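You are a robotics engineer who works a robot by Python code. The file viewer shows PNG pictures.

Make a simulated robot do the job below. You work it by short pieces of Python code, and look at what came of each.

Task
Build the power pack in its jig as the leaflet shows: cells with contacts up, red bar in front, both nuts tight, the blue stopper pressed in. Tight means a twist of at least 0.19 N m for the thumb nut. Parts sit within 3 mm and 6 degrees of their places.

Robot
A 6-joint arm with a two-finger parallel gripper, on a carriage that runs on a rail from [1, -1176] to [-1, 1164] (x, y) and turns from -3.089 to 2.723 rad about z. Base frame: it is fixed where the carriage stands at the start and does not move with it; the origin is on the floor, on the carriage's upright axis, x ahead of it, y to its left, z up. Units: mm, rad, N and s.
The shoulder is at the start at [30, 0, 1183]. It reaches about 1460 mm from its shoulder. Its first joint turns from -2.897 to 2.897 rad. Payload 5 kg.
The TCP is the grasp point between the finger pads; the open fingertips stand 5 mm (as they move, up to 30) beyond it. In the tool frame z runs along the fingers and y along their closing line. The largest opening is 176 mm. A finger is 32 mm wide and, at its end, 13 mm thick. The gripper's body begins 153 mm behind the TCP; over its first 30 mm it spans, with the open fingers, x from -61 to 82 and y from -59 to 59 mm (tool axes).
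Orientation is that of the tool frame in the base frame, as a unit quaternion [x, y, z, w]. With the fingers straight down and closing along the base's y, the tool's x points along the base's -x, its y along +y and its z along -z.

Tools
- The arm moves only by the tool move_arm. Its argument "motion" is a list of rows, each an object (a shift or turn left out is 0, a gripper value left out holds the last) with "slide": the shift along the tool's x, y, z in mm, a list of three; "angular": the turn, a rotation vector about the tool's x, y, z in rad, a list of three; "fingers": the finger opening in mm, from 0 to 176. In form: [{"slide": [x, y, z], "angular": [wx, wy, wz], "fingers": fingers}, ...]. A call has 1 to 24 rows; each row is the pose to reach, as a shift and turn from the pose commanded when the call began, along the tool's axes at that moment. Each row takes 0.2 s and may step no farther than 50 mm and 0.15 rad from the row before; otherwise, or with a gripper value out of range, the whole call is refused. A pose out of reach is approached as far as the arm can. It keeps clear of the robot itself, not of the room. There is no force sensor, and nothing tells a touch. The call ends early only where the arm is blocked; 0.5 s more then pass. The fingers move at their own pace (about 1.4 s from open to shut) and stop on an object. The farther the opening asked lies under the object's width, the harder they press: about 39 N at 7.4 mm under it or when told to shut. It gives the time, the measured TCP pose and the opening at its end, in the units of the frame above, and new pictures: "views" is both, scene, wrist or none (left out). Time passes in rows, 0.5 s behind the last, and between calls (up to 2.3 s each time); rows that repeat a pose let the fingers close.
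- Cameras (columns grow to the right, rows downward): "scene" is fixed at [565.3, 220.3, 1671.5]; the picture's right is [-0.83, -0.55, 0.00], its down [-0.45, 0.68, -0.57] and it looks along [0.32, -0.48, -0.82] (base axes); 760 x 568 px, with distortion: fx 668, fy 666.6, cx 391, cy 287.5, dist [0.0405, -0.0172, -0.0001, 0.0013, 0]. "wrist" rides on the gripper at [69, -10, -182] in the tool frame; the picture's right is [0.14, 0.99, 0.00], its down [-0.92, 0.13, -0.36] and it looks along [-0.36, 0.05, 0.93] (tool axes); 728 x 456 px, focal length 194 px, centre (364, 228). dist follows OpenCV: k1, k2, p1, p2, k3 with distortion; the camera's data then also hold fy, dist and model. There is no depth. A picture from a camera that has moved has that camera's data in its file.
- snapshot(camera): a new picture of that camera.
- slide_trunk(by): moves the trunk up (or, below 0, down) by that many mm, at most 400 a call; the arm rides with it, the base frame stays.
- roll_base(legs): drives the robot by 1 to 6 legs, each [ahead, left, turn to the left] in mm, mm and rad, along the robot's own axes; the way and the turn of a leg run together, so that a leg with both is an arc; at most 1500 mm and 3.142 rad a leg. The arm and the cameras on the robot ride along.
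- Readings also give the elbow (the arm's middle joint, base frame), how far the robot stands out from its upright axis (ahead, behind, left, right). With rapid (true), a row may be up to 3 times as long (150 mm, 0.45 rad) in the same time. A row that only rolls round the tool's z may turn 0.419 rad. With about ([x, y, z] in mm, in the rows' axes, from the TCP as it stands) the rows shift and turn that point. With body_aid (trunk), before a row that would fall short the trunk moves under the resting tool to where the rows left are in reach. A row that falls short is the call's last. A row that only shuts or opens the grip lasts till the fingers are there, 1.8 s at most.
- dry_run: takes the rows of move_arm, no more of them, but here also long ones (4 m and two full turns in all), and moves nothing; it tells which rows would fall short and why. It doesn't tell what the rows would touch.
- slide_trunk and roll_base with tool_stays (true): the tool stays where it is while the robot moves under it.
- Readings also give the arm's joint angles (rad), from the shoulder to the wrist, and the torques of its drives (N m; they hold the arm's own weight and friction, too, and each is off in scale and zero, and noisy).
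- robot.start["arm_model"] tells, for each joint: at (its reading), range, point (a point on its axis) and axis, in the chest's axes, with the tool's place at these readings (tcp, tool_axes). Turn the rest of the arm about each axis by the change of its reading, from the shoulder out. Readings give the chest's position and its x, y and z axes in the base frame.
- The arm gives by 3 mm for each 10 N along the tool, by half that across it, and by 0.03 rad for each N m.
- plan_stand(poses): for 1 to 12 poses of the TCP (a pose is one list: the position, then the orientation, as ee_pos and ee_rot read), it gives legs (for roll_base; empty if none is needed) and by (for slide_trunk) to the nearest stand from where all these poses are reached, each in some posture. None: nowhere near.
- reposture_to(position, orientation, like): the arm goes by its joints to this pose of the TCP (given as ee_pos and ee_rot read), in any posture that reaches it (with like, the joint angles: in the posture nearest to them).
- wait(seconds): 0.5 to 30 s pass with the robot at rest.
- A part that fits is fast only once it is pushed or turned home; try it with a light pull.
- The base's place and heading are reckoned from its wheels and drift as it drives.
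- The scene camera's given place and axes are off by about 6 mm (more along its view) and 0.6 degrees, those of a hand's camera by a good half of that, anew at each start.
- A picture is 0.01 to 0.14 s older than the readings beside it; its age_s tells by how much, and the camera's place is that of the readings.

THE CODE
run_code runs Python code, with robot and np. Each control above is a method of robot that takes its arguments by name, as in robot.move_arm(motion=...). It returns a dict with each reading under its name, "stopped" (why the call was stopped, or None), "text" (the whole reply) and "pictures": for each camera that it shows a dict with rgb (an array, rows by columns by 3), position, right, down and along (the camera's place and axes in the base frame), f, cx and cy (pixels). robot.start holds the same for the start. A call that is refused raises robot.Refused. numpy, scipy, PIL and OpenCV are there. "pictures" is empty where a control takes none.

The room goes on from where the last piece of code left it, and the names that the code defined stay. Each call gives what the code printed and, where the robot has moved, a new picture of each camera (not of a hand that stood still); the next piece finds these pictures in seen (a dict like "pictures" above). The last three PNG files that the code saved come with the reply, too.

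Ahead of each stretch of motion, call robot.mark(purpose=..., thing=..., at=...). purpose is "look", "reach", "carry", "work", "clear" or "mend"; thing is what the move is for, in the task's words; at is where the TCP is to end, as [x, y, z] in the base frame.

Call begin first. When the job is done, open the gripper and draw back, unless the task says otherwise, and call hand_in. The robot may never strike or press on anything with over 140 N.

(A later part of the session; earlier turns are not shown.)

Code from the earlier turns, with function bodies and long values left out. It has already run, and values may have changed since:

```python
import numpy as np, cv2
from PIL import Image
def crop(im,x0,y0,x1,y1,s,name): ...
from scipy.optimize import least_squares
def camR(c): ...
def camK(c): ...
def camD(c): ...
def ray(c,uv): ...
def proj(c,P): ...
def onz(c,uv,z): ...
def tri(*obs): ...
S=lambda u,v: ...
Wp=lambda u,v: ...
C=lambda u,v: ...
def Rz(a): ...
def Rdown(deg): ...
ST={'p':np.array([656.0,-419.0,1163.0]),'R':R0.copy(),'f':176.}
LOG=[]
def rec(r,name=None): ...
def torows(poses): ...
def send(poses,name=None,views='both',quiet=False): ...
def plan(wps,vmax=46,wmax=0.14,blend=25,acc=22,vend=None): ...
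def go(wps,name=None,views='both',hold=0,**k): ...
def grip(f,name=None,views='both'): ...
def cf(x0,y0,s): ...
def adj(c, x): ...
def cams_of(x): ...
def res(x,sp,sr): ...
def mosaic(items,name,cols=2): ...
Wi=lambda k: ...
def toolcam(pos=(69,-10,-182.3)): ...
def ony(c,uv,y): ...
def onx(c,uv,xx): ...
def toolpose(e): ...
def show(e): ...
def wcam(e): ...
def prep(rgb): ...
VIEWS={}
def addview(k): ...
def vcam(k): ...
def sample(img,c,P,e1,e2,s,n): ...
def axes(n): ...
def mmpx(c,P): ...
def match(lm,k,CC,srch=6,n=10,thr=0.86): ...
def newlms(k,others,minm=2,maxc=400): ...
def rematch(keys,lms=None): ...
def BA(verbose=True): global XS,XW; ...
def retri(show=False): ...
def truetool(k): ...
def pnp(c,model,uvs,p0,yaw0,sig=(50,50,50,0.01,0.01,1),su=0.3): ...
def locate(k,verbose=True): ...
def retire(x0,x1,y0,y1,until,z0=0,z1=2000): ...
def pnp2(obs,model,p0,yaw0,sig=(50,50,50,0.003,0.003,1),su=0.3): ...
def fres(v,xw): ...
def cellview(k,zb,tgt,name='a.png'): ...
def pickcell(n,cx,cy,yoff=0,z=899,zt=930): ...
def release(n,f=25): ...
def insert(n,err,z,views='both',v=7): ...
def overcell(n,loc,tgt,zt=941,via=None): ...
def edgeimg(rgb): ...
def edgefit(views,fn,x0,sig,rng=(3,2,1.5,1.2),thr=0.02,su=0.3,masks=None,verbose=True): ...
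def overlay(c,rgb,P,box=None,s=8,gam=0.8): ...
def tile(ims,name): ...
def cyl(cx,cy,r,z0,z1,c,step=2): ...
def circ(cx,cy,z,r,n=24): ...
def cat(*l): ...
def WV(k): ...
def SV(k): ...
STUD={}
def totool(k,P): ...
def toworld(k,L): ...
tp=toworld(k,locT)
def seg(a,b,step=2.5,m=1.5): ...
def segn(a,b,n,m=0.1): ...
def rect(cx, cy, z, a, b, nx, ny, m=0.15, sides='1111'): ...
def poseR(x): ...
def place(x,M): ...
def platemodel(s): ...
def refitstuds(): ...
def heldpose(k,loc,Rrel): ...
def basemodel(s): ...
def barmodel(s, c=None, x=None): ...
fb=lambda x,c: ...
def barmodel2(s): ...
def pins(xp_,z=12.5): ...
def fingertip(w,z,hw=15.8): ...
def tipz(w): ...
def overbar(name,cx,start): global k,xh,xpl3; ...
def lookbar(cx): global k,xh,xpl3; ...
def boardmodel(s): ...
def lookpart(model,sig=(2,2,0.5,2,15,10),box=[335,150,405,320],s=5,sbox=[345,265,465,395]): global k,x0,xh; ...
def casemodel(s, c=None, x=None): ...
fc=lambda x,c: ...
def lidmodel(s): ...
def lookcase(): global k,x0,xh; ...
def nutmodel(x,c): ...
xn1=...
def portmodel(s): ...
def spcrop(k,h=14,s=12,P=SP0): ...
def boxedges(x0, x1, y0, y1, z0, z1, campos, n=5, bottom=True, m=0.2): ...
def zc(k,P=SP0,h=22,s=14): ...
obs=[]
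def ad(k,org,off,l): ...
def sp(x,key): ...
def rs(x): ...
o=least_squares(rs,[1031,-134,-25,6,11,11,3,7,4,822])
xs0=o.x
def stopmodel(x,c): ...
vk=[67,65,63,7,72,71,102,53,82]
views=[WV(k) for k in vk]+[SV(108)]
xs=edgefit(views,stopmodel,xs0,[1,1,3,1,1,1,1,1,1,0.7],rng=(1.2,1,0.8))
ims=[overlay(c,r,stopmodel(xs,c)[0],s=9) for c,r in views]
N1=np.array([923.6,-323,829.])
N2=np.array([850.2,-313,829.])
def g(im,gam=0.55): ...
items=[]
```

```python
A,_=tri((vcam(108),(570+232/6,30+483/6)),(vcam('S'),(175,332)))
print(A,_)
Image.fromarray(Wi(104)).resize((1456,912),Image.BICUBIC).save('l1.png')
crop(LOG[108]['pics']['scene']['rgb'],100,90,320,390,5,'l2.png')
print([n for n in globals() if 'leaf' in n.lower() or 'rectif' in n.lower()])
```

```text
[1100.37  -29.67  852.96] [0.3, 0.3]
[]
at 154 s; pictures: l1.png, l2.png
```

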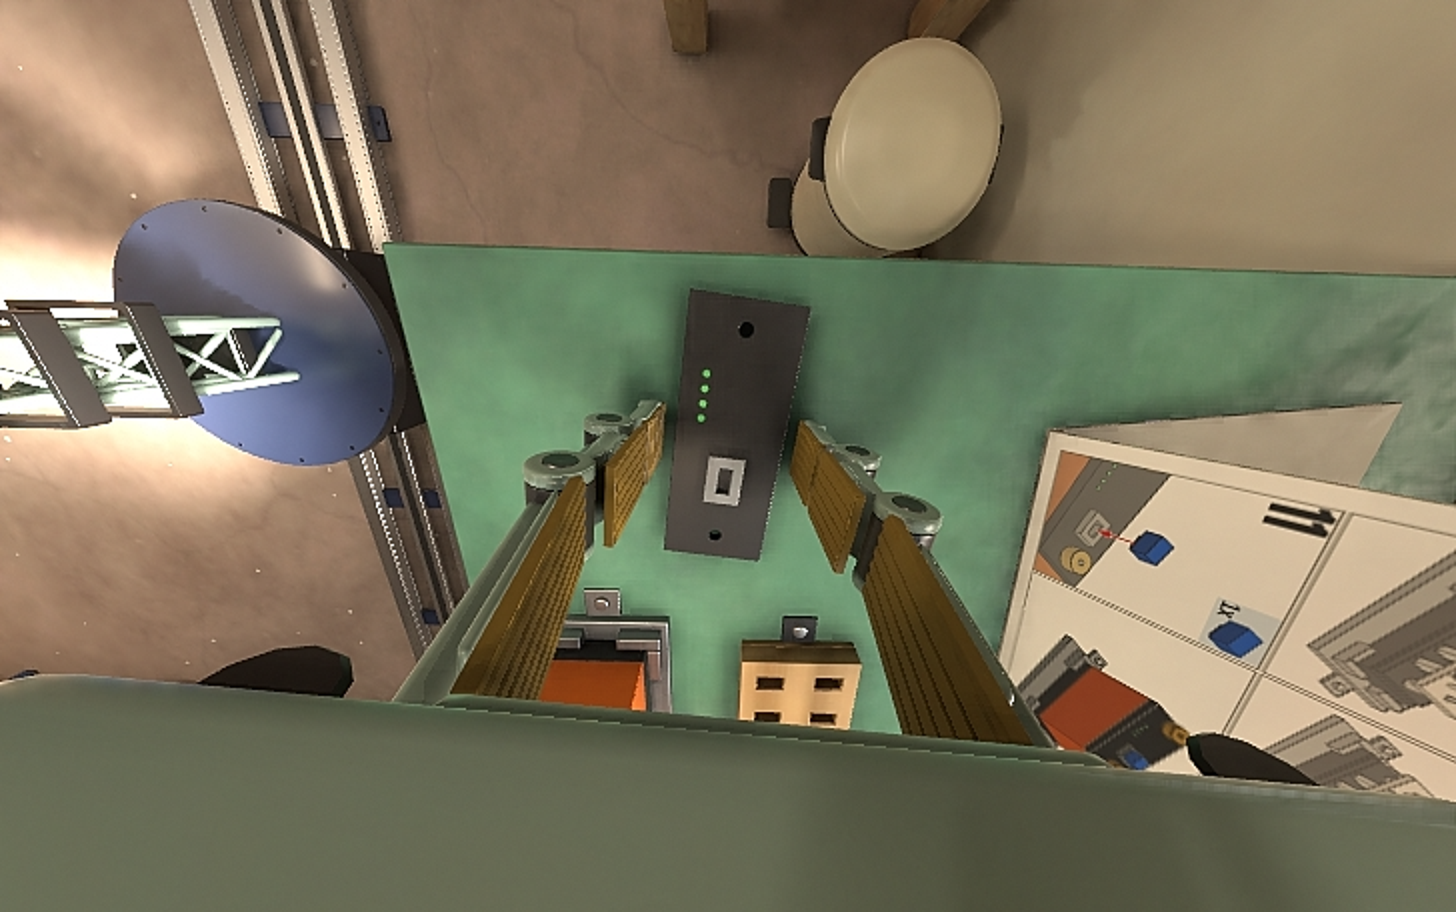

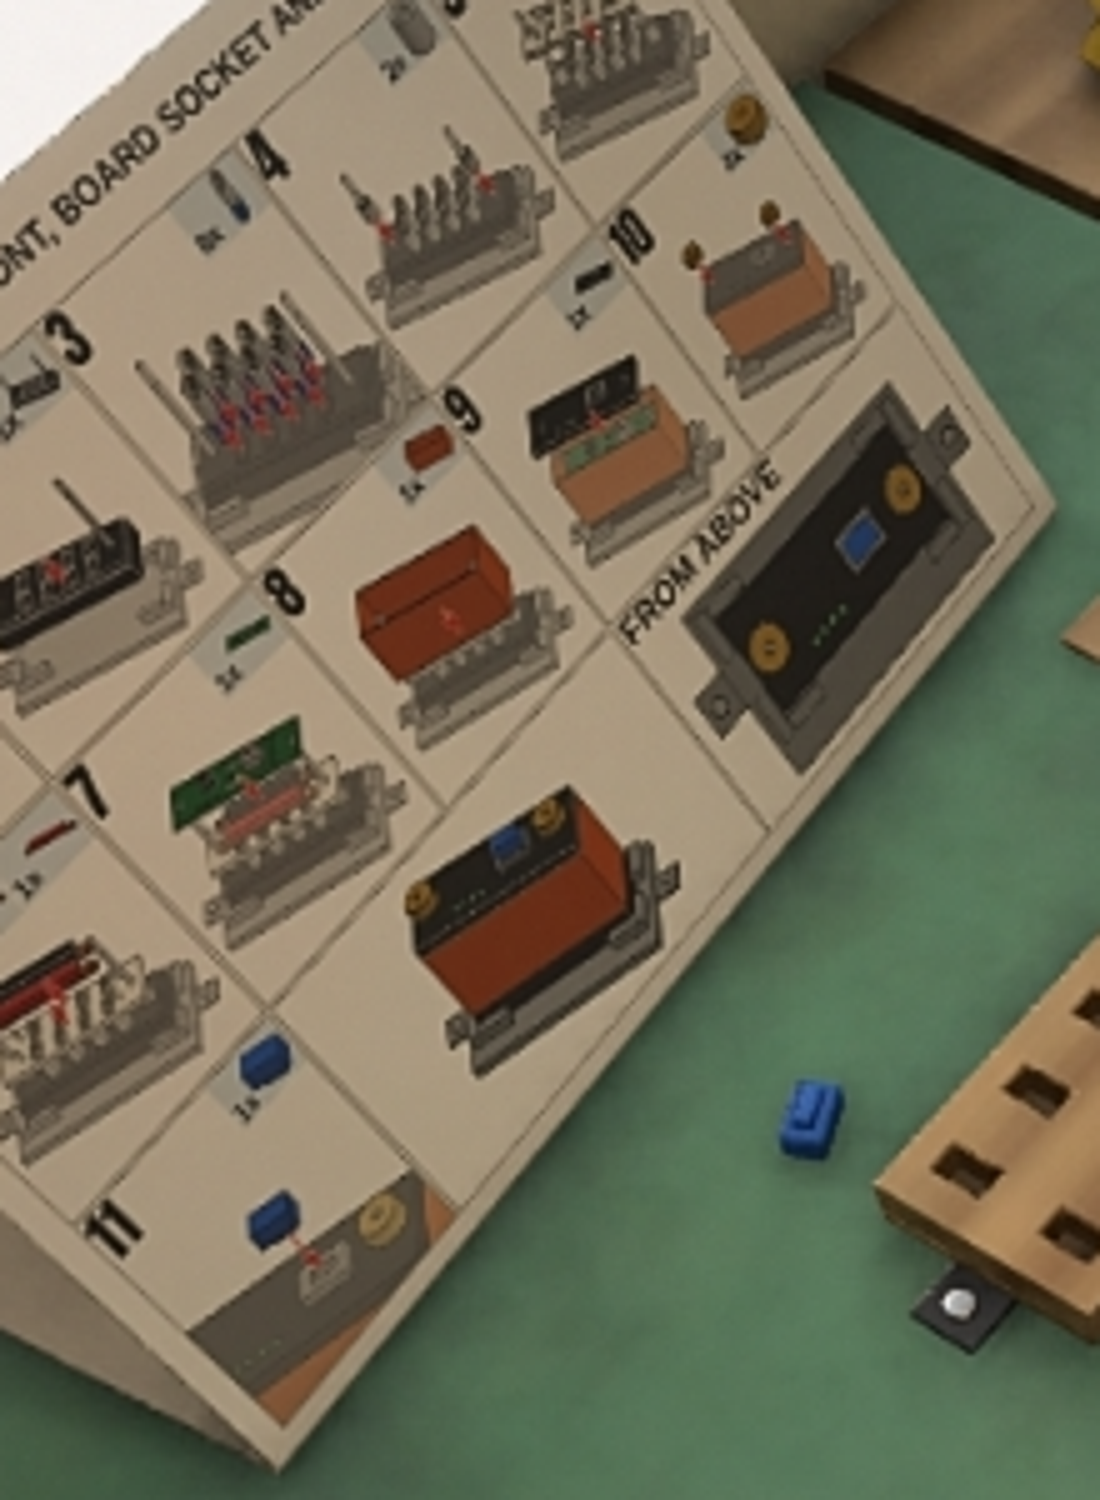

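```python
S=vcam('S');W=vcam(108)
BL,e1=tri((S,(155.6,384)),(W,(570+188/6,30+103/6)));BR,e2=tri((S,(311,191)),(W,(500+(960-948)/4,150+655/4)))
J,e3=tri((S,(100+608/5,90+635/5)),(W,(500+(1432-948)/4,150+445/4)))
J2,e4=tri((S,(100+268/5,90+1010/5)),(vcam(104),(1261/2,673/2)))
print(BL,BR,J,J2,e1,e2,e3,e4)
Pp=np.array([BL,BR,J,J2,A]);c0=Pp.mean(0);n=np.linalg.svd(Pp-c0)[2][2];n*=-np.sign(n[0]);print(n,(Pp-c0)@n)
eu=BR-BL;eu-=n*(eu@n);eu/=np.linalg.norm(eu);ev=np.cross(n,eu);ev*=np.sign(ev[2])
def onplane(c,uv):
    o,d=ray(c,uv);return o+d*((c0-o)@n)/(d@n)
def rectify(c,im,P,h=20,res=0.1):
    a=np.arange(-h,h,res);U,V=np.meshgrid(a,-a);Q=P+U[...,None]*eu+V[...,None]*ev
    uv=proj(c,Q.reshape(-1,3)).reshape(len(a),len(a),2)-0.5
    return cv2.remap(im,uv[...,0].astype(np.float32),uv[...,1].astype(np.float32),cv2.INTER_LANCZOS4)
targets={'p11':onplane(S,(100+383/5,90+1218/5)),'icon':onplane(S,(100+745/5,90+118/5)),'fin':onplane(S,(100+422/5,90+900/5)),'above':onplane(S,(100+770/5,90+648/5))}
rows=[]
for nm,P in targets.items():
    ks=[]
    for k in [k for k in VIEWS if k!='S']:
        c=vcam(k);uv=proj(c,np.array([P,P+eu,P+ev]));q=(P-c['position'])@camR(c)
        if q[2]>0 and 15<uv[0,0]<713 and 15<uv[0,1]<330: ks.append((-np.linalg.svd(uv[1:]-uv[0])[1].min(),k))
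    ks=sorted(ks)[:6];print(nm,P,[(round(-a,2),k) for a,k in ks])
    rows.append(np.hstack([rectify(*WV(k),P,20,0.15) for a,k in ks]))
Image.fromarray(np.vstack(rows)).save('l3.png')
```

```text
[1078.68   39.92  827.65] [1129.3  -381.2   822.34] [1150.04 -201.13  911.52] [1134.93  -43.73  909.8 ] [0.1, 0.1] [0.1, 0.1] [1.0, 1.0] [0.1, 0.1]
[-0.88 -0.11  0.46] [ 0.52 -0.86  2.17 -2.37  0.54]
p11 [1099.17  -30.23  849.34] [(np.float64(1.16), 4), (np.float64(0.97), 3), (np.float64(0.95), 72), (np.float64(0.93), 71), (np.float64(0.89), 102), (np.float64(0.89), 70)]
icon [1206.19 -347.02  980.31] []
Traceback (most recent call last):
  File "code89", line 22, in <module>
    rows.append(np.hstack([rectify(*WV(k),P,20,0.15) for a,k in ks]))
                ~~~~~~~~~^^^^^^^^^^^^^^^^^^^^^^^^^^^^^^^^^^^^^^^^^^^
ValueError: need at least one array to concatenate
at 154 s; pictures: none, as the robot has not moved
```

```python
rows=[]
for nm,P in targets.items():
    ks=[]
    for k in [k for k in VIEWS if k!='S']:
        c=vcam(k);uv=proj(c,np.array([P,P+eu,P+ev]));q=(P-c['position'])@camR(c)
        if q[2]>0 and 10<uv[0,0]<718 and 10<uv[0,1]<350: ks.append((-np.linalg.svd(uv[1:]-uv[0])[1].min(),k))
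    ks=sorted(ks)[:5];print(nm,P,[(round(-a,2),k) for a,k in ks])
    av=np.mean([l['pics']['scene']['rgb'].astype(float) for l in LOG[90:] if 'scene' in l['pics']],0).astype(np.uint8)
    r=[rectify(*WV(k),P,20,0.15) for a,k in ks]+[rectify(S,av,P,20,0.15)]
    r+= [0*r[0]]*(6-len(r))
    rows.append(np.hstack(r))
Image.fromarray(np.vstack(rows)).save('l3.png')
```

```text
p11 [1099.17  -30.23  849.34] [(np.float64(1.16), 4), (np.float64(0.97), 3), (np.float64(0.95), 72), (np.float64(0.93), 71), (np.float64(0.89), 102)]
icon [1206.19 -347.02  980.31] []
fin [1133.91  -99.9   899.71] [(np.float64(1.08), 72), (np.float64(1.06), 63), (np.float64(1.06), 71), (np.float64(1.01), 70), (np.float64(1.01), 7)]
above [1135.92 -248.28  868.44] [(np.float64(1.36), 76), (np.float64(1.19), 74), (np.float64(1.14), 6), (np.float64(1.1), 13), (np.float64(1.08), 11)]
at 154 s; pictures: l3.png
```

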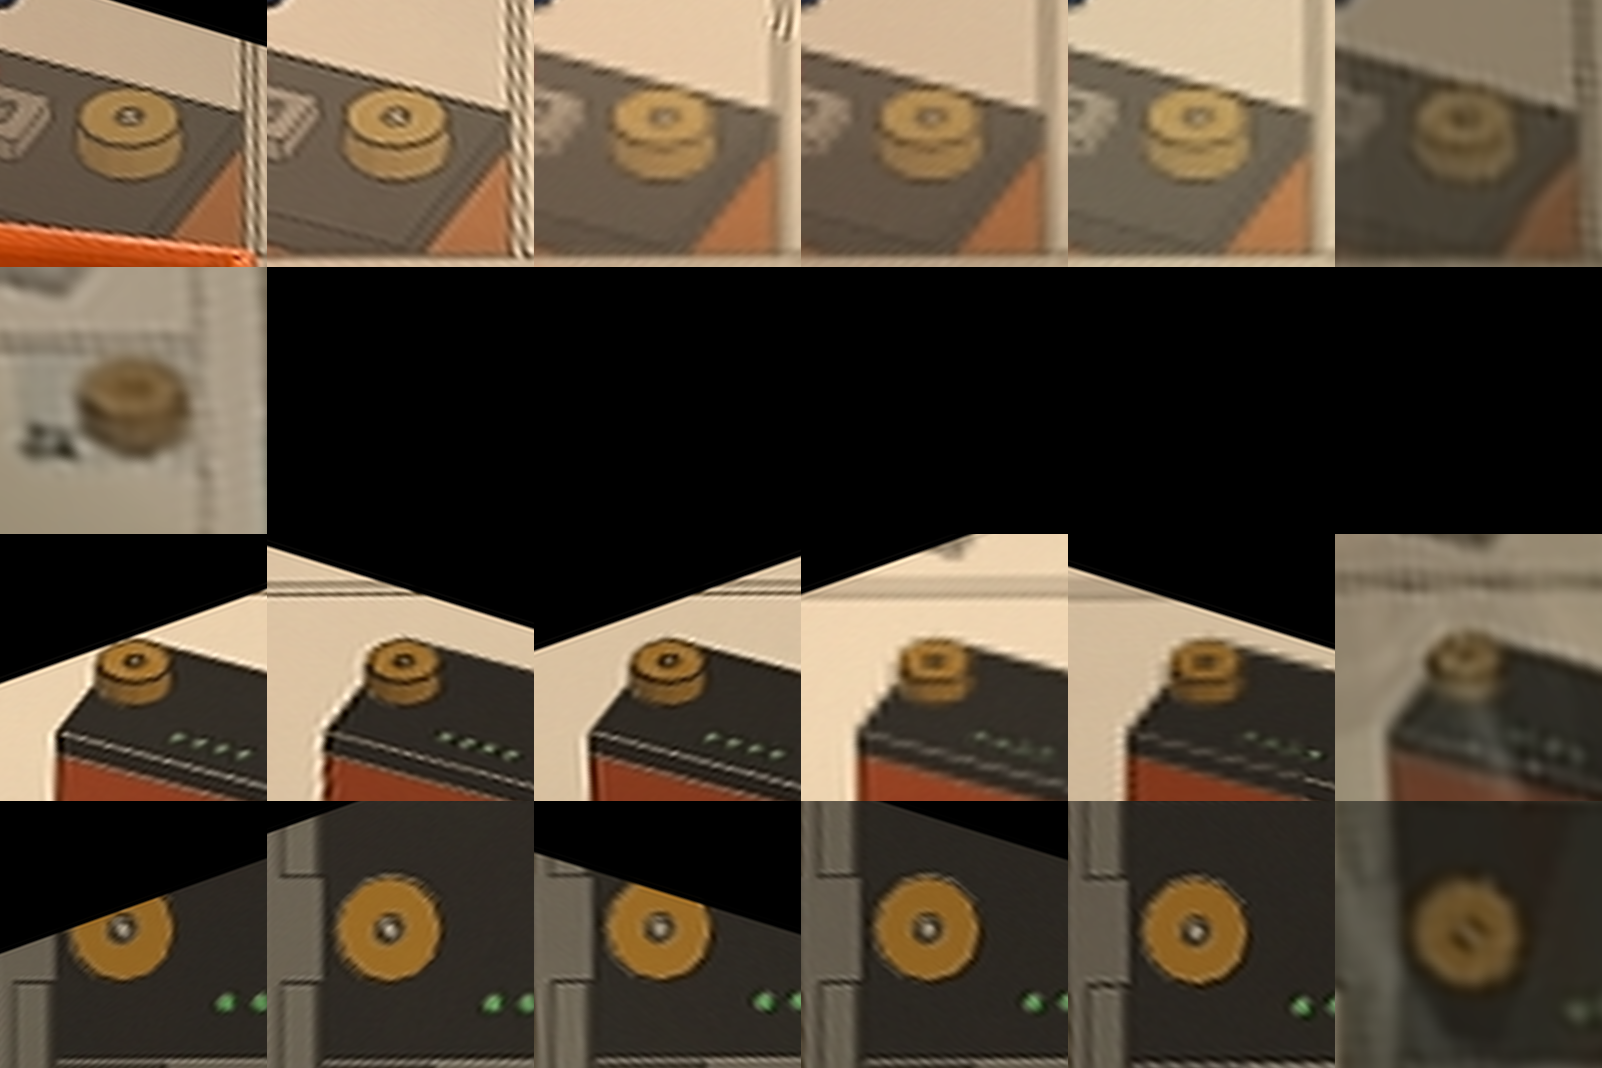

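```python
def poly(cx,cy,z,ap,ph,idx,n=2):
    L=[]
    rr=ap/np.cos(np.pi/12)
    for i in idx:
        a0=ph+(i-0.5)*np.pi/6;a1=ph+(i+0.5)*np.pi/6
        L.append(segn([cx+rr*np.cos(a0),cy+rr*np.sin(a0),z],[cx+rr*np.cos(a1),cy+rr*np.sin(a1),z],n,0.25))
    return cat(*L)
def mknut(ref):
    def f(x,c):
        # cx,cy,ztop,apothem,rhole,zbottom,phase(deg)
        d=c['position'][:2]-ref[:2];a0=np.arctan2(d[1],d[0]);ph=np.radians(x[6]);ph0=np.radians(ref[6])
        cs=np.cos(ph0+np.arange(12)*np.pi/6-a0)
        L=[poly(x[0],x[1],x[2],x[3],ph,np.where(cs<-0.05)[0]),circ(x[0],x[1],x[2],x[4],10)]
        if np.linalg.norm(d)>0.45*(c['position'][2]-ref[2]): L.append(poly(x[0],x[1],x[5],x[3],ph,np.where(cs>0.3)[0]))
        return cat(*L)
    return f
print(xn1)
vk=[7,79,11,85,76,6,13,47,66,67,53,15,65,51,74,9]
vs=[WV(k) for k in vk]
for ph in (0,8,15,22):
    r0=np.array([923.6,-323,835.5,11.6,3.2,823,ph]);xx=edgefit(vs,mknut(r0),r0,[2,2,2,1,1,2,10],rng=(2,1.2,1))
ims=[overlay(c,g(r,0.7),mknut(r0)(xx,c)[0],s=8,gam=1) for c,r in vs]
tile([ims[i] for i in (0,1,3,8)],'n5.png');tile([ims[i] for i in (10,12,13,4)],'n6.png')
```

```text
[ 923.62 -323.03  836.24   11.76    3.21  820.87]
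  fit [ 923.491 -322.939  836.049   11.876    3.259  826.623   -5.698] sd [0.043 0.04  0.1   0.058 0.042 0.2   1.315] n [24, 21, 29, 22, 22, 25, 25, 29, 30, 31, 28, 22, 31, 29, 22, 22] med 0.36
  fit [ 923.469 -322.941  836.044   11.907    3.259  826.726    1.538] sd [0.043 0.039 0.101 0.059 0.042 0.195 1.3  ] n [27, 19, 28, 22, 22, 25, 23, 30, 31, 31, 30, 22, 30, 29, 22, 22] med 0.35
  fit [ 923.473 -322.91   835.997   11.944    3.259  826.779   23.341] sd [0.042 0.04  0.1   0.056 0.042 0.198 1.297] n [25, 19, 28, 20, 18, 25, 26, 29, 32, 32, 29, 20, 32, 29, 20, 22] med 0.34
  fit [ 923.485 -322.933  836.049   11.879    3.26   826.651   24.46 ] sd [0.043 0.039 0.1   0.057 0.042 0.2   1.304] n [25, 21, 27, 22, 21, 26, 26, 31, 30, 30, 31, 22, 30, 31, 22, 22] med 0.37
at 154 s; pictures: n5.png, n6.png
```

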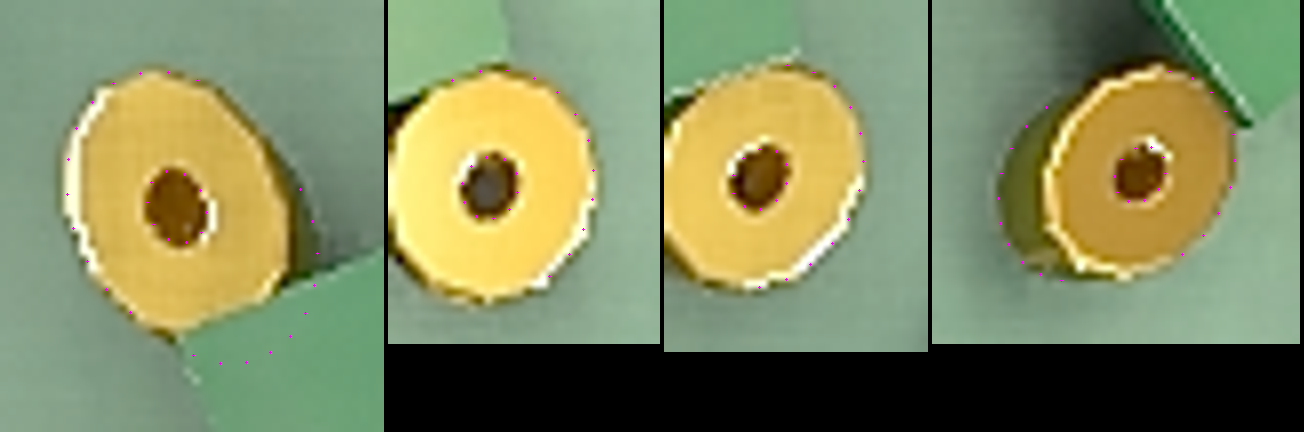

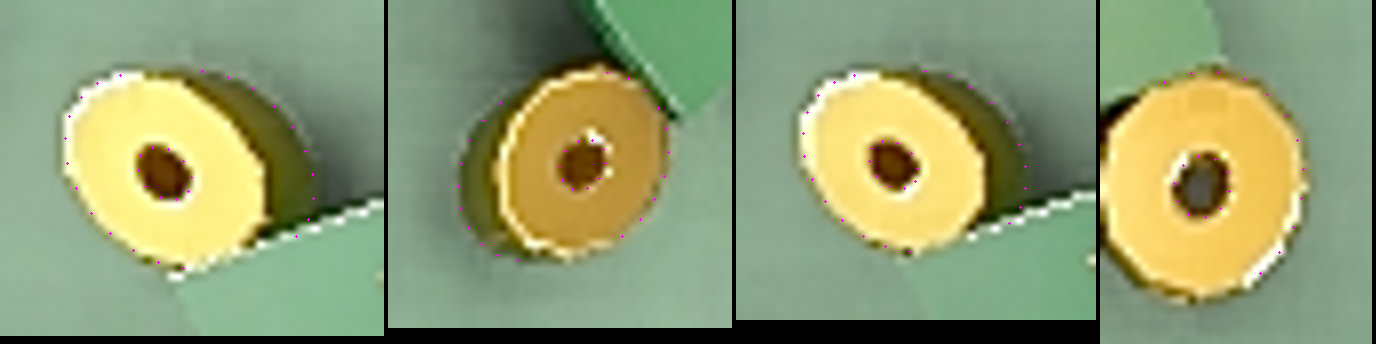

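```python
def flatten(c,im,P,h=18,res=0.05):
    a=np.arange(-h,h,res);U,V=np.meshgrid(a,-a);Q=np.array(P)+U[...,None]*np.array([1,0,0.])+V[...,None]*np.array([0,1,0.])
    uv=proj(c,Q.reshape(-1,3)).reshape(len(a),len(a),2)-0.5
    return cv2.remap(im,uv[...,0].astype(np.float32),uv[...,1].astype(np.float32),cv2.INTER_CUBIC)
def phase12(vs,P,ap=11.9):
    th=np.radians(np.arange(0,360,2.));rr=np.arange(ap-1.6,ap+2.0,0.05);tot=0
    for c,im in vs:
        Q=np.array(P)+np.stack([np.outer(np.cos(th),rr),np.outer(np.sin(th),rr),np.zeros((len(th),len(rr)))],-1)
        uv=proj(c,Q.reshape(-1,3)).reshape(len(th),len(rr),2)-0.5
        s=cv2.remap(im.astype(np.float32),uv[...,0].astype(np.float32),uv[...,1].astype(np.float32),cv2.INTER_CUBIC)
        y=s[...,0]; y=y-y[:,-3:].mean(1,keepdims=True); y=np.clip(y/np.maximum(y[:,:3].mean(1,keepdims=True),20),0,1);r=rr[0]+y.sum(1)*0.05
        from scipy.ndimage import median_filter
        r=np.clip(r-median_filter(r,15,mode='wrap'),-.4,.4);z=(r*np.exp(12j*th)).mean()*2;tot+=z
        print('   amp %.2f flats at %.1f'%(abs(z),(np.degrees(np.angle(-z))/12)%30))
    return (np.degrees(np.angle(-tot))/12)%30
print(phase12([WV(k) for k in (7,79,11,85,76,6,13,47,74)],xx[:3]))
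av=np.mean([flatten(*WV(k),xx[:3]).astype(float) for k in (7,79,11,85,76,6,13,47,74)],0).astype(np.uint8)
Image.fromarray(av).save('n7.png')
print(LOG[108]['q'])
```

```text
amp 0.12 flats at 24.2
   amp 0.16 flats at 23.9
   amp 0.13 flats at 25.1
   amp 0.19 flats at 24.9
   amp 0.09 flats at 22.7
   amp 0.10 flats at 25.9
   amp 0.12 flats at 24.9
   amp 0.08 flats at 24.3
   amp 0.18 flats at 25.3
24.644515053024673
[0.24 0.77 0.   1.7  0.01 0.67 1.33]
at 154 s; pictures: n7.png
```

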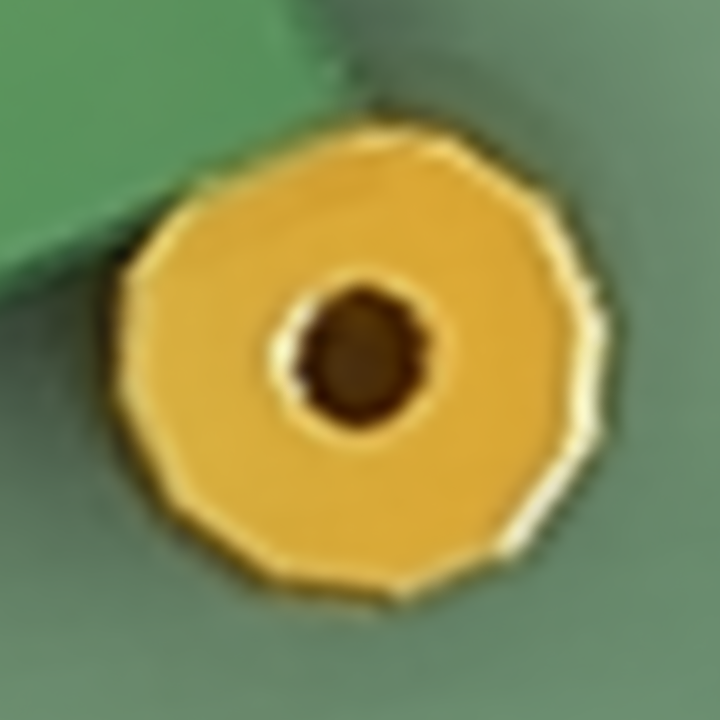

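```python
NUT1=xx.copy();NUT1[6]=24.6
def topview(k,P,h=90,res=0.25,foot=None,z=None):
    c,im=(SV(k[1]) if isinstance(k,tuple) else WV(k));o=flatten(c,im,P,h,res).copy()
    if foot is not None:
        for poly_ in foot:
            q=np.array([[(p[0]-P[0]+h)/res,(P[1]+h-p[1])/res] for p in poly_]).astype(np.int32);cv2.polylines(o,[q],True,(255,0,255),1)
    return o
def feet(P,yaw,w,t=13,a=16):
    R=Rdown(yaw);return [[np.array(P)+R@np.array([i*a,s*(w/2+j*t),0]) for i,j in ((1,0),(1,1),(-1,1),(-1,0))] for s in (1,-1)]
P=np.r_[NUT1[:2],828]
tile([topview(k,P,foot=feet(P,24.6,38)) for k in (76,47)],'t1.png')
```

```text
at 154 s; pictures: t1.png
```

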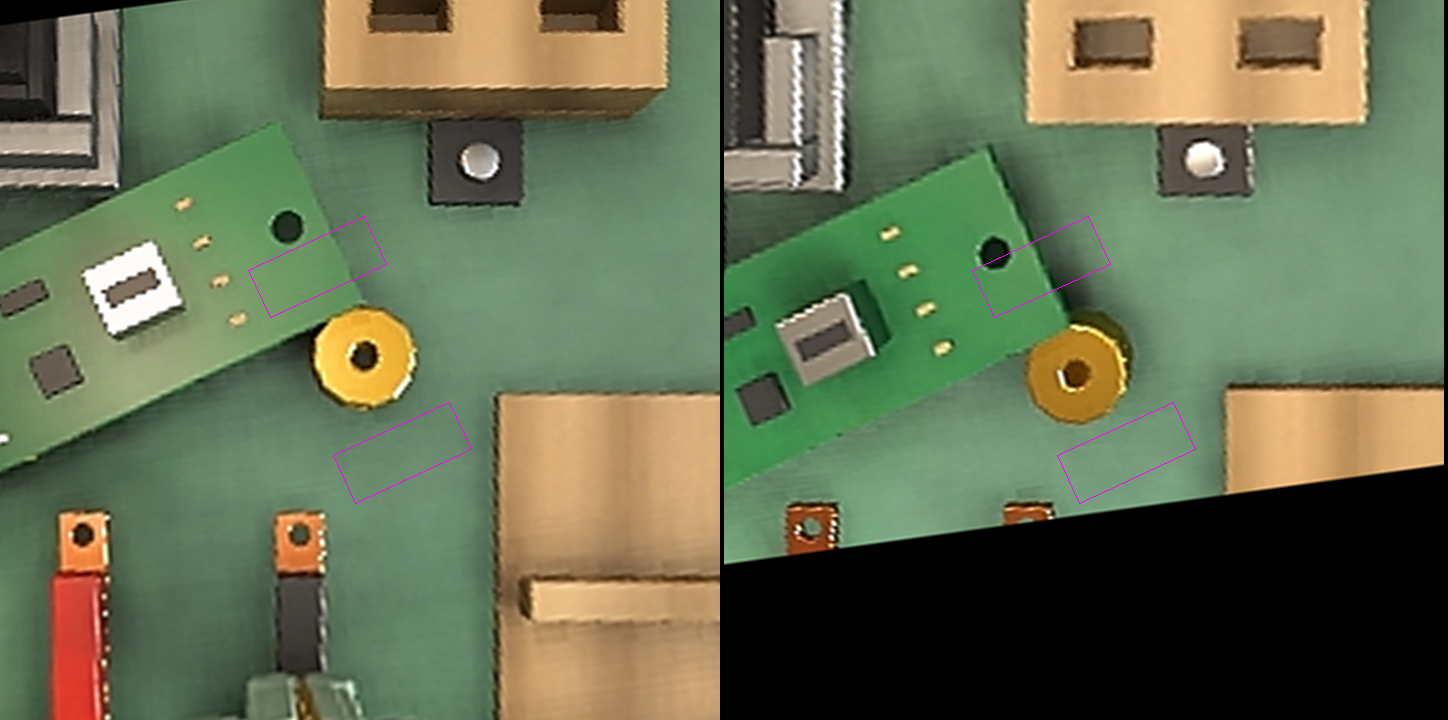

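```python
robot.mark(purpose='clear',thing='lid',at=[819,-189,985])
p=ST['p']+[0,0,2.2]
send([(p,ST['R'],51),(p,ST['R'],74)],'lid release','none')
assert LOG[-1]['w']>70
robot.mark(purpose='reach',thing='thumb nut',at=[923.5,-323,855])
Rn=Rdown(24.6)
tc=NUT1[:2]
go([dict(p=[819,-189,992],f=74,b=18),dict(p=[912,-308,975],R=Rdown(5),f=38,b=35),dict(p=[tc[0],tc[1],900],R=Rn,b=15),dict(p=[tc[0],tc[1],872])],'nut1 hover')
k=len(LOG)-1;locate(k)
```

```text
#109 lid release t 154.9 cmd [ 818.98 -188.96  945.2 ] d [-0.6  0.9 -0.6] drot [2.8 0.  0.5] w 74.1 stop None
    q [0.24 0.77 0.   1.7  0.01 0.67 1.33] tq [  4.39 -92.74   0.7  -15.88   0.41   0.12  -0.1 ]
#110 nut1 hover t 159.0 cmd [ 923.48 -322.93  872.  ] d [0.  0.3 0.2] drot [5.9 1.3 1.9] w 38.0 stop None
    by cam: d [ 0.1 -0.6  0.4] drot [6.4 0.2 1.6]
    q [ 0.35  1.01  0.    1.31  0.01  0.83 -0.79] tq [   2.86 -110.23    0.11  -18.81    0.43    0.3     0.08]
  loc 110 31 med 0.28 true-cmd [-0.17  0.    1.73] [ 6.3 -0.6  1.9]
at 159 s; pictures: scene, wrist
```

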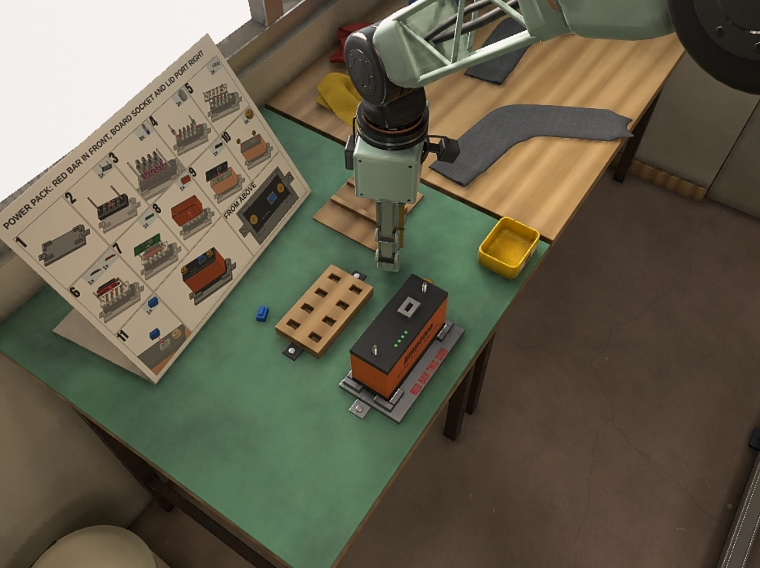

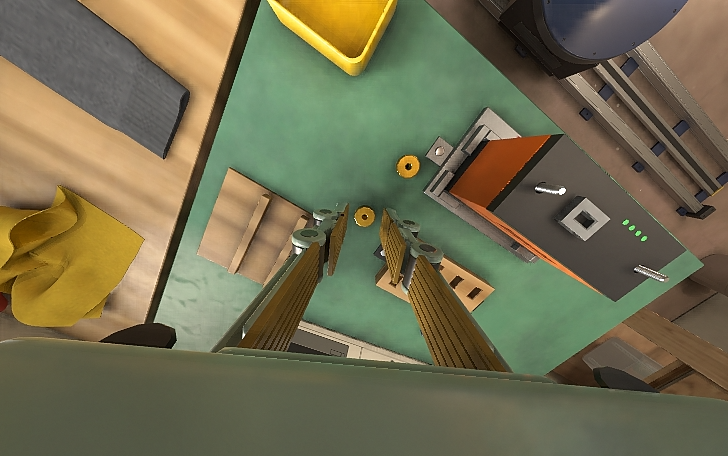

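```python
k=110
f1=mknut(NUT1);x1=edgefit([WV(k)],f1,NUT1,[2,2,.05,.2,.2,.05,1],rng=(2,1.2,1))
r0=np.array([850.2,-313,836,11.9,3.26,826.6,0]);x2=edgefit([WV(k)],mknut(r0),r0,[3,3,.05,.2,.2,.05,1],rng=(3,2,1.2,1))
print('ph1',phase12([WV(k)],x1[:3]),'ph2',phase12([WV(k)],x2[:3]))
print('nut1 in tool',totool(k,x1[:3]))
c=vcam(k)
ims=[overlay(c,Wi(k),f1(x1,c)[0],s=10),overlay(c,Wi(k),mknut(r0)(x2,c)[0],s=10)]
for s in 'RL':
    M=cat(cyl(STUD[s][0],STUD[s][1],2.9,922,936,c),circ(STUD[s][0],STUD[s][1],936.5,2.9,10));ims.append(overlay(c,Wi(k),M[0],s=10))
tile(ims,'t2.png')
mosaic([(Wi(k),528,172,574,204,18),(Wi(k),628,256,674,288,18),(Wi(k),552,190,615,245,12)],'t3.png',2)
```

```text
fit [ 923.68  -323.08   836.048   11.808    3.224  826.651   24.584] sd [0.224 0.215 0.05  0.159 0.144 0.05  0.992] n [22] med 0.34
  fit [ 850.221 -314.262  836.      11.796    3.262  826.6      0.083] sd [0.188 0.23  0.05  0.158 0.143 0.05  0.989] n [22] med 0.34
   amp 0.17 flats at 23.4
   amp 0.12 flats at 6.7
ph1 23.432278501026506 ph2 6.72058672218433
nut1 in tool [-0.15 -0.49 37.68]
at 159 s; pictures: t2.png, t3.png
```

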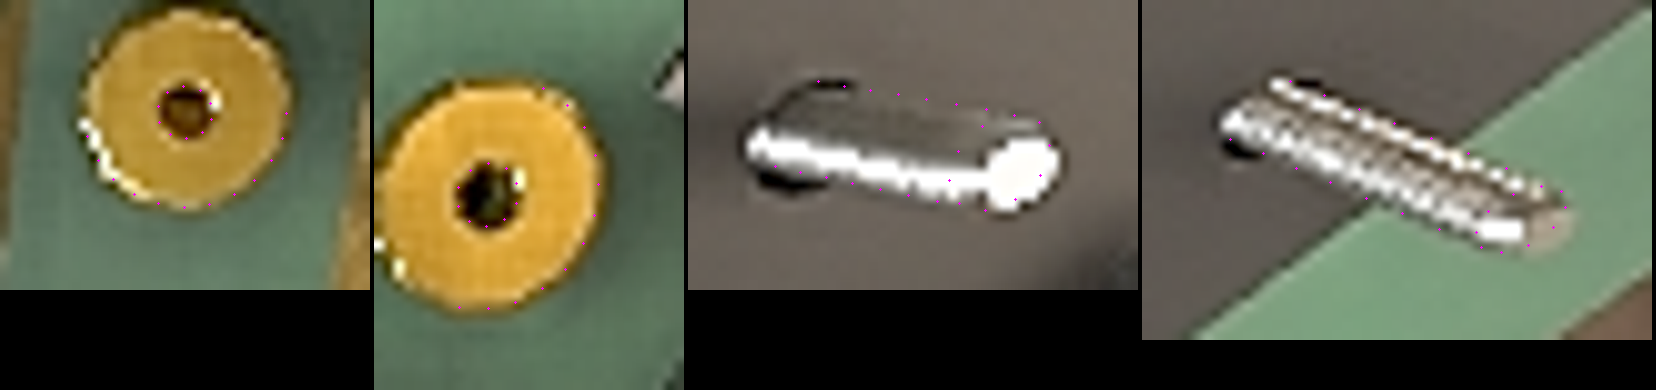

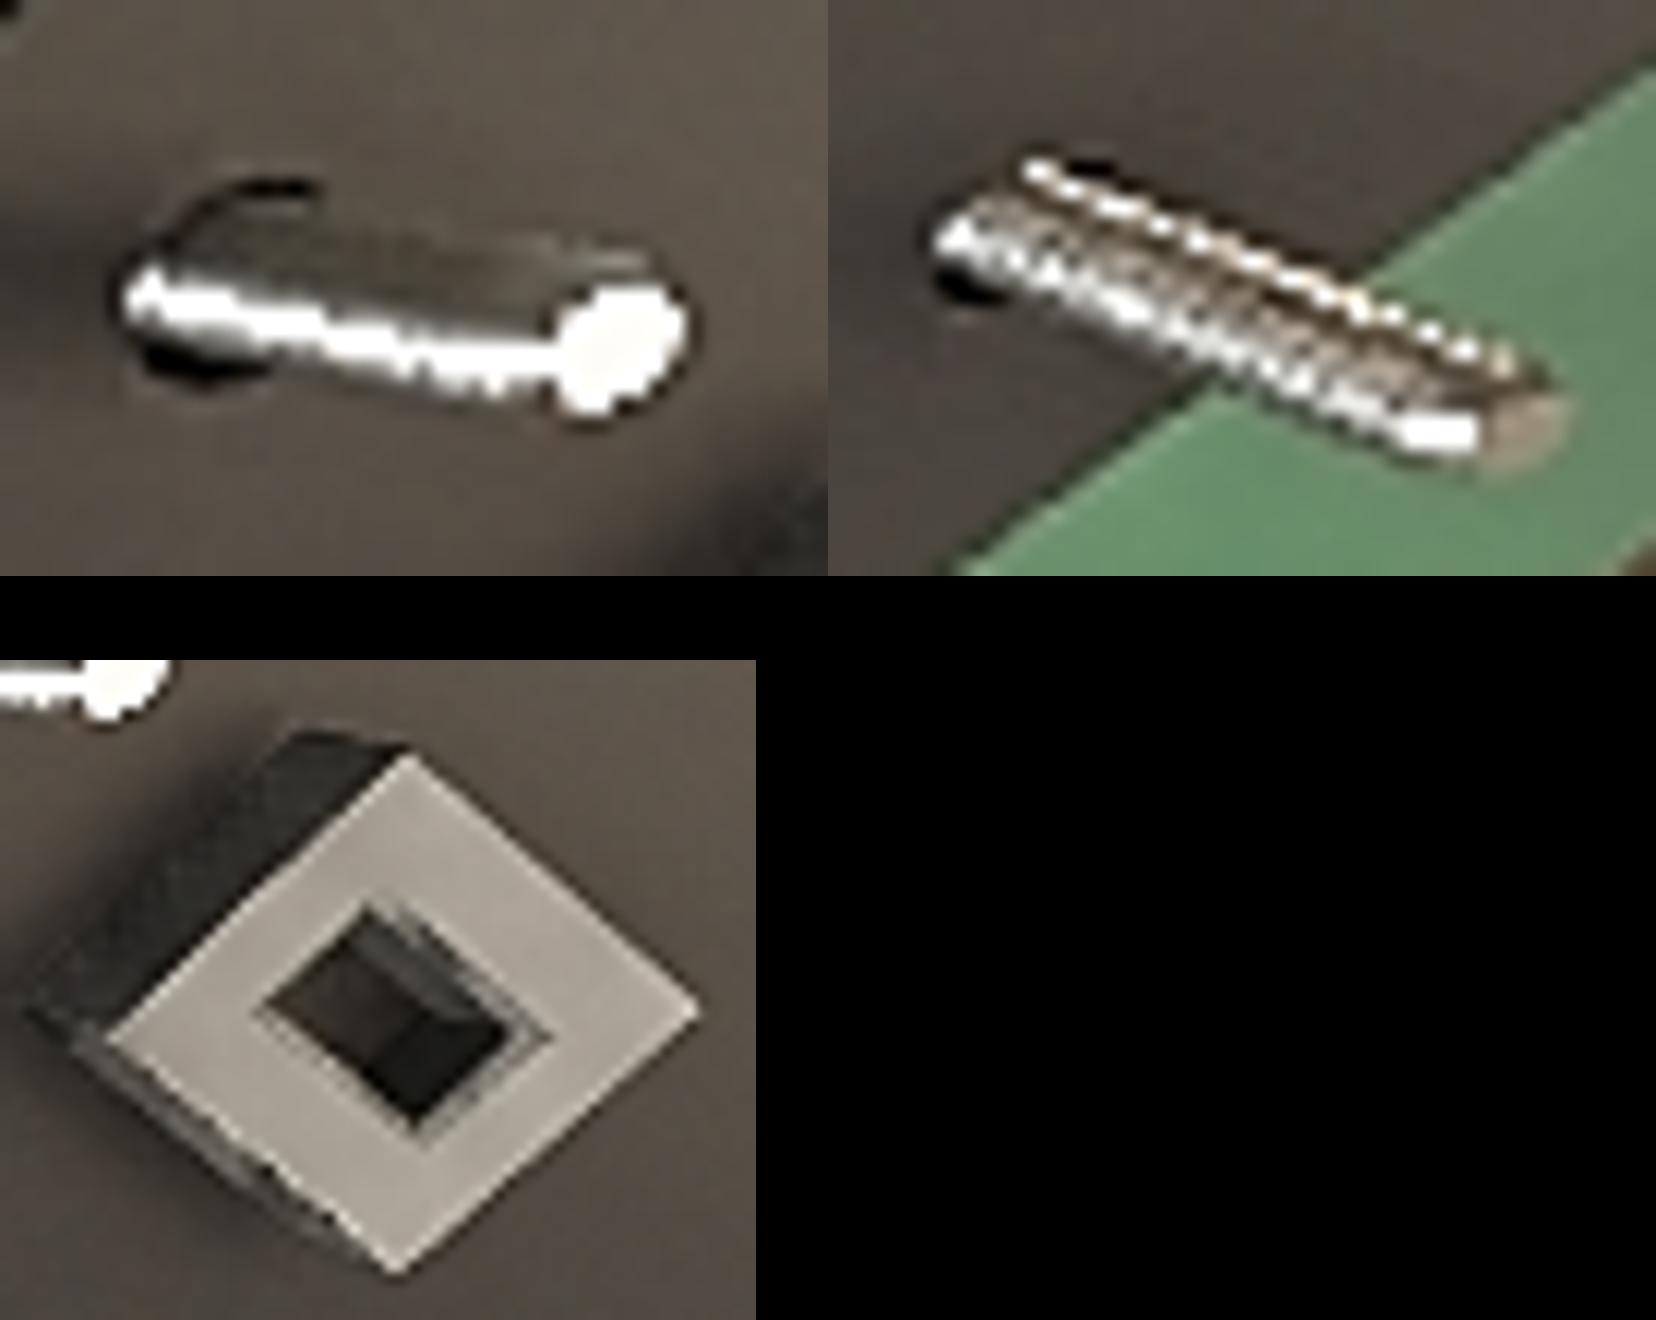

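```python
NUT2=x2.copy();NUT2[6]=6.7
go(dict(p=ST['p']+[0.5,0.22,-18.2],v=12),'nut1 down','none')
e=grip(14,'nut1 grip');k=len(LOG)-1;locate(k)
assert 20<e['w']<26
def nutin(k,guess,free_z=True):
    c=vcam(k);P=toworld(k,guess);r0=np.array([P[0],P[1],P[2],11.9,3.26,P[2]-9.4,0])
    p,R=truetool(k);a0=np.arctan2(R[1,0],R[0,0])
    def f(x,c):
        a=np.r_[a0+np.linspace(-0.9,0.9,9),a0+np.pi+np.linspace(-0.9,0.9,9)][9:]
        far=(np.c_[x[0]+x[3]*np.cos(a),x[1]+x[3]*np.sin(a),np.full(len(a),x[2])],np.c_[-np.sin(a),np.cos(a),0*a])
        return cat(far,circ(x[0],x[1],x[2],x[4],16))
    x=edgefit([WV(k)],f,r0[:5],[2,2,0.02,.3,.2],rng=(2.5,1.5,1))
    return totool(k,x[:3]),overlay(c,Wi(k),f(x,c)[0],box=[int(u) for u in np.r_[proj(c,P)[0]-22,proj(c,P)[0]+22]],s=12)
gz=totool(k,[*x1[:2],836.0]);print(gz)
NL,im=nutin(k,gz);print(NL);tile([im],'t4.png')
```

```text
#111 nut1 down t 159.9 cmd [ 923.98 -322.71  853.8 ] d [-0.7 -0.2  0.7] drot [ 4.3 -1.1  1.9] w 38.0 stop None
    q [ 0.35  1.03  0.    1.31  0.01  0.81 -0.78] tq [   3.51 -109.73    0.26  -17.55    0.46    0.08   -0.2 ]
#112 nut1 grip t 160.6 cmd [ 923.98 -322.71  853.8 ] d [-0.5  0.6  0.4] drot [ 4.3 -1.1  1.9] w 24.8 stop None
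    by cam: d [-0.5 -1.2  1.2] drot [ 4.5 -3.2  0.9]
    q [ 0.35  1.03  0.    1.31  0.01  0.81 -0.78] tq [   4.76 -110.44    1.88  -17.47    0.62   -0.08   -0.1 ]
  loc 112 26 med 0.26 true-cmd [-0.09 -0.    1.29] [ 5.4 -4.   0.7]
[ 0.46 -0.3  19.09]
  fit [ 923.829 -323.231  836.      11.878    3.278] sd [0.199 0.196 0.02  0.212 0.123] n [25] med 0.29
[ 0.39 -0.5  19.09]
at 161 s; pictures: scene, wrist, t4.png
```

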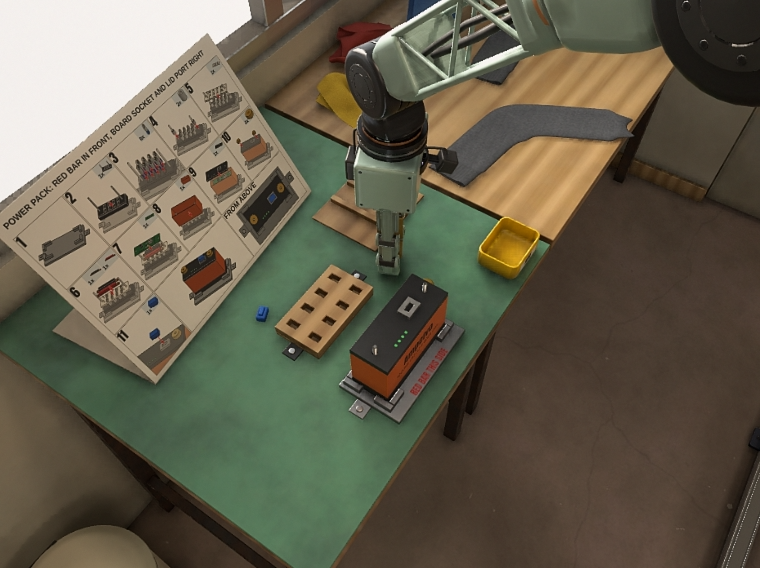

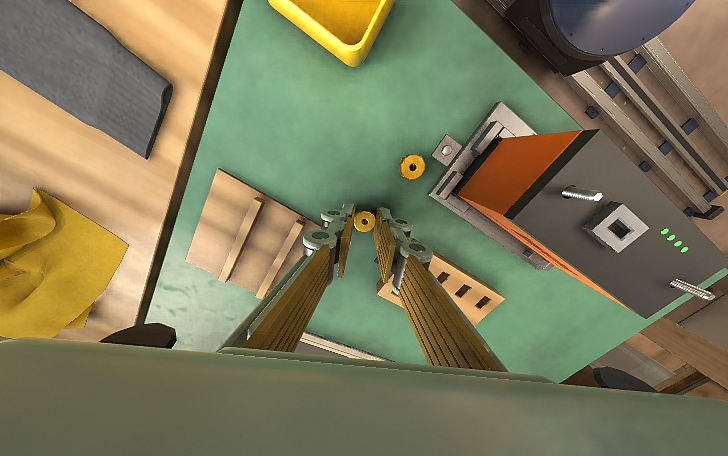

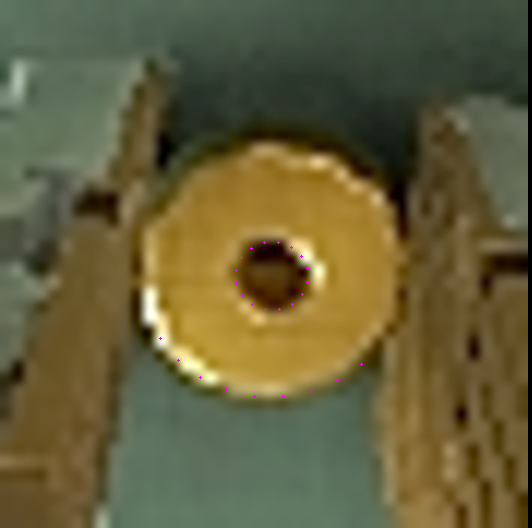

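```python
retire(905,942,-342,-304,112,820,845)
robot.mark(purpose='carry',thing='thumb nut',at=[818.7,-130.5,960])
R1=Rdown(150);NB=NL+[0,0,14]
tp=np.r_[STUD['L'],936.5+5]-R1@NB;print(tp)
go([dict(p=ST['p']+[0,0,45],R=Rdown(32),b=20),dict(p=[905,-235,995],R=Rdown(90),b=50),dict(p=[tp[0],tp[1],995],R=R1,b=14),dict(p=tp+[0.3,0,-0.5],v=14)],'nut1 over L')
k=len(LOG)-1;locate(k)
NL2,im=nutin(k,NL);print(NL2);print('nut bottom - stud top',toworld(k,NL2+[0,0,14])-np.r_[STUD['L'],936.5])
c=vcam(k);M=cat(*[cat(cyl(STUD[s][0],STUD[s][1],2.9,922,936,c),circ(STUD[s][0],STUD[s][1],936.5,2.4,10)) for s in 'R'])
tile([im,overlay(c,Wi(k),M[0],s=12)],'t5.png')
```

```text
Traceback (most recent call last):
  File "code97", line 4, in <module>
    tp=np.r_[STUD['L'],936.5+5]-R1@NB;print(tp)
       ~~~~~~~~~~~~~~~~~~~~~~~~^~~~~~
ValueError: operands could not be broadcast together with shapes (4,) (3,)
at 161 s; pictures: none, as the robot has not moved
```

```python
print(STUD)
SL=np.r_[np.array(STUD['L'])[:2],936.5];SR_=np.r_[np.array(STUD['R'])[:2],936.5]
assert abs(SL[0]-818.7)<0.5 and abs(SL[1]+130.45)<0.5
robot.mark(purpose='carry',thing='thumb nut',at=[818.7,-130.5,960])
tp=SL+[0,0,5]-R1@NB;print(tp)
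go([dict(p=ST['p']+[0,0,45],R=Rdown(32),b=20),dict(p=[905,-235,995],R=Rdown(90),b=50),dict(p=[tp[0],tp[1],995],R=R1,b=14),dict(p=tp+[0.3,0,-0.5],v=14)],'nut1 over L')
k=len(LOG)-1;locate(k)
NL2,im=nutin(k,NL);print(NL2);print('nut bottom - stud top',toworld(k,NL2+[0,0,14])-SL)
c=vcam(k);M=cat(*[cat(cyl(STUD[s][0],STUD[s][1],2.9,922,936,c),circ(STUD[s][0],STUD[s][1],936.5,2.4,10)) for s in 'R'])
tile([im,overlay(c,Wi(k),M[0],s=12)],'t5.png')
```

```text
{'R': array([ 818.2 , -250.38,    2.91]), 'L': array([ 818.7 , -130.45,    2.85])}
[ 818.11 -130.69  974.59]
#113 nut1 over L t 164.9 cmd [ 818.41 -130.69  974.09] d [-0.1 -0.6  1. ] drot [ 3.9 -1.  -2.8] w 24.8 stop None
    by cam: d [-1.  -1.1  0.7] drot [ 4.8  2.8 -2.4]
    q [ 0.17  0.72  0.    1.72  0.01  0.69 -2.78] tq [  2.71 -90.25   0.7  -16.02   0.41   0.13  -0.22]
  loc 113 55 med 0.34 true-cmd [-1.08 -0.32  0.76] [ 4.9  3.2 -4.2]
  fit [ 818.17  -130.973  955.761   12.004    3.301] sd [0.209 0.193 0.02  0.216 0.125] n [25] med 0.28
[ 0.81 -0.41 19.09]
nut bottom - stud top [-0.57 -0.45  5.26]
at 165 s; pictures: scene, wrist, t5.png
```

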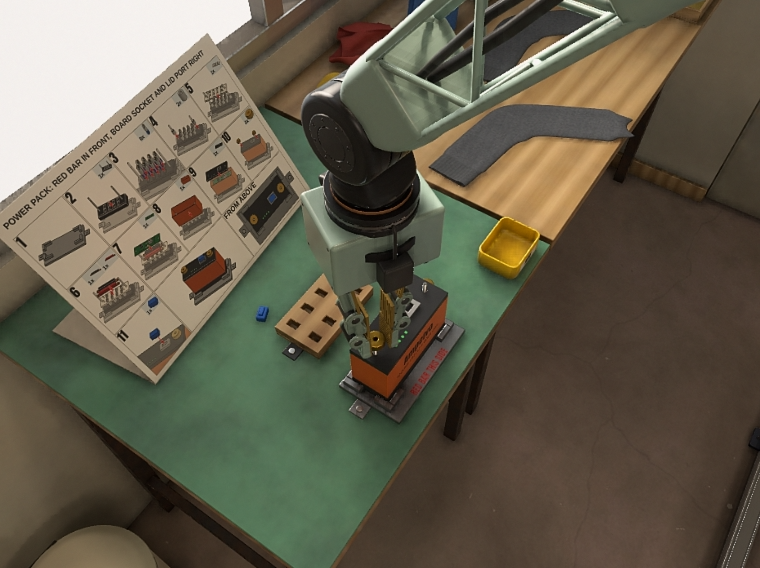

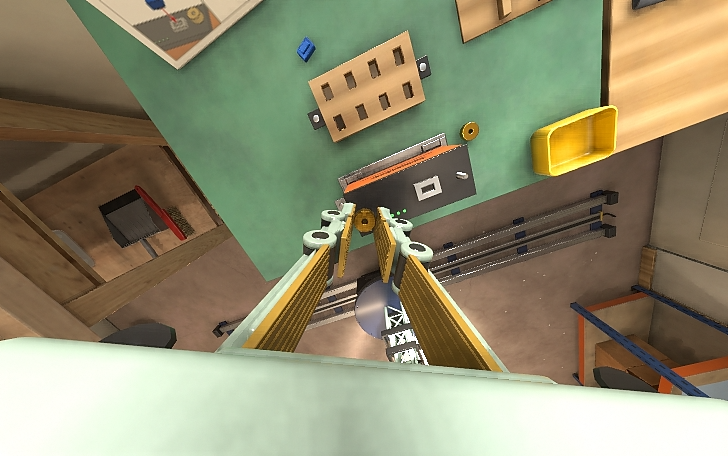

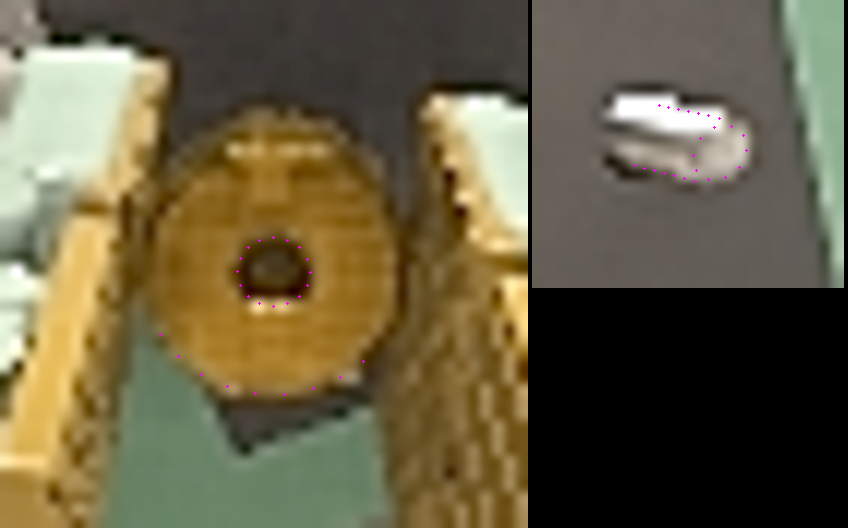

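```python
NL=np.array([0.6,-0.45,19.09])
def nutrep(k,S):
    locate(k);nl,im=nutin(k,NL);b=toworld(k,NL+[0,0,14])
    print('   in tool',nl.round(2),'bottom-stud top',(b-S).round(2),'top z',round(toworld(k,NL)[2],2));return im
go([dict(p=ST['p']+[0.55,0.35,-3],v=5,b=1),dict(p=ST['p']+[0.55,0.35,-9.3],v=4)],'nut1 enter')
k=len(LOG)-1;im=nutrep(k,SL)
uv=proj(vcam('S'),SL)[0].astype(int)
mosaic([(Wi(k),340,196,390,246,10),(SV(k)[1],uv[0]-25,uv[1]-28,uv[0]+25,uv[1]+22,10)],'t6.png',2)
```

```text
#114 nut1 enter t 165.9 cmd [ 818.96 -130.34  964.79] d [-0.1  0.7  0.9] drot [ 3.9 -1.  -2.8] w 24.8 stop None
    by cam: d [-0.6  0.1 -1. ] drot [ 4.2  1.2 -4.6]
    q [ 0.16  0.73  0.    1.72  0.01  0.68 -2.78] tq [  4.13 -91.05  -1.05 -15.69   0.66   0.08  -0.01]
  loc 114 50 med 0.42 true-cmd [-0.63  0.25  0.31] [ 3.2  0.7 -5. ]
  fit [ 819.123 -130.115  946.006   12.004    3.271] sd [0.205 0.193 0.02  0.215 0.125] n [25] med 0.24
   in tool [ 0.74 -0.33 19.09] bottom-stud top [ 0.36  0.56 -4.49] top z 946.01
at 166 s; pictures: scene, wrist, t6.png
```

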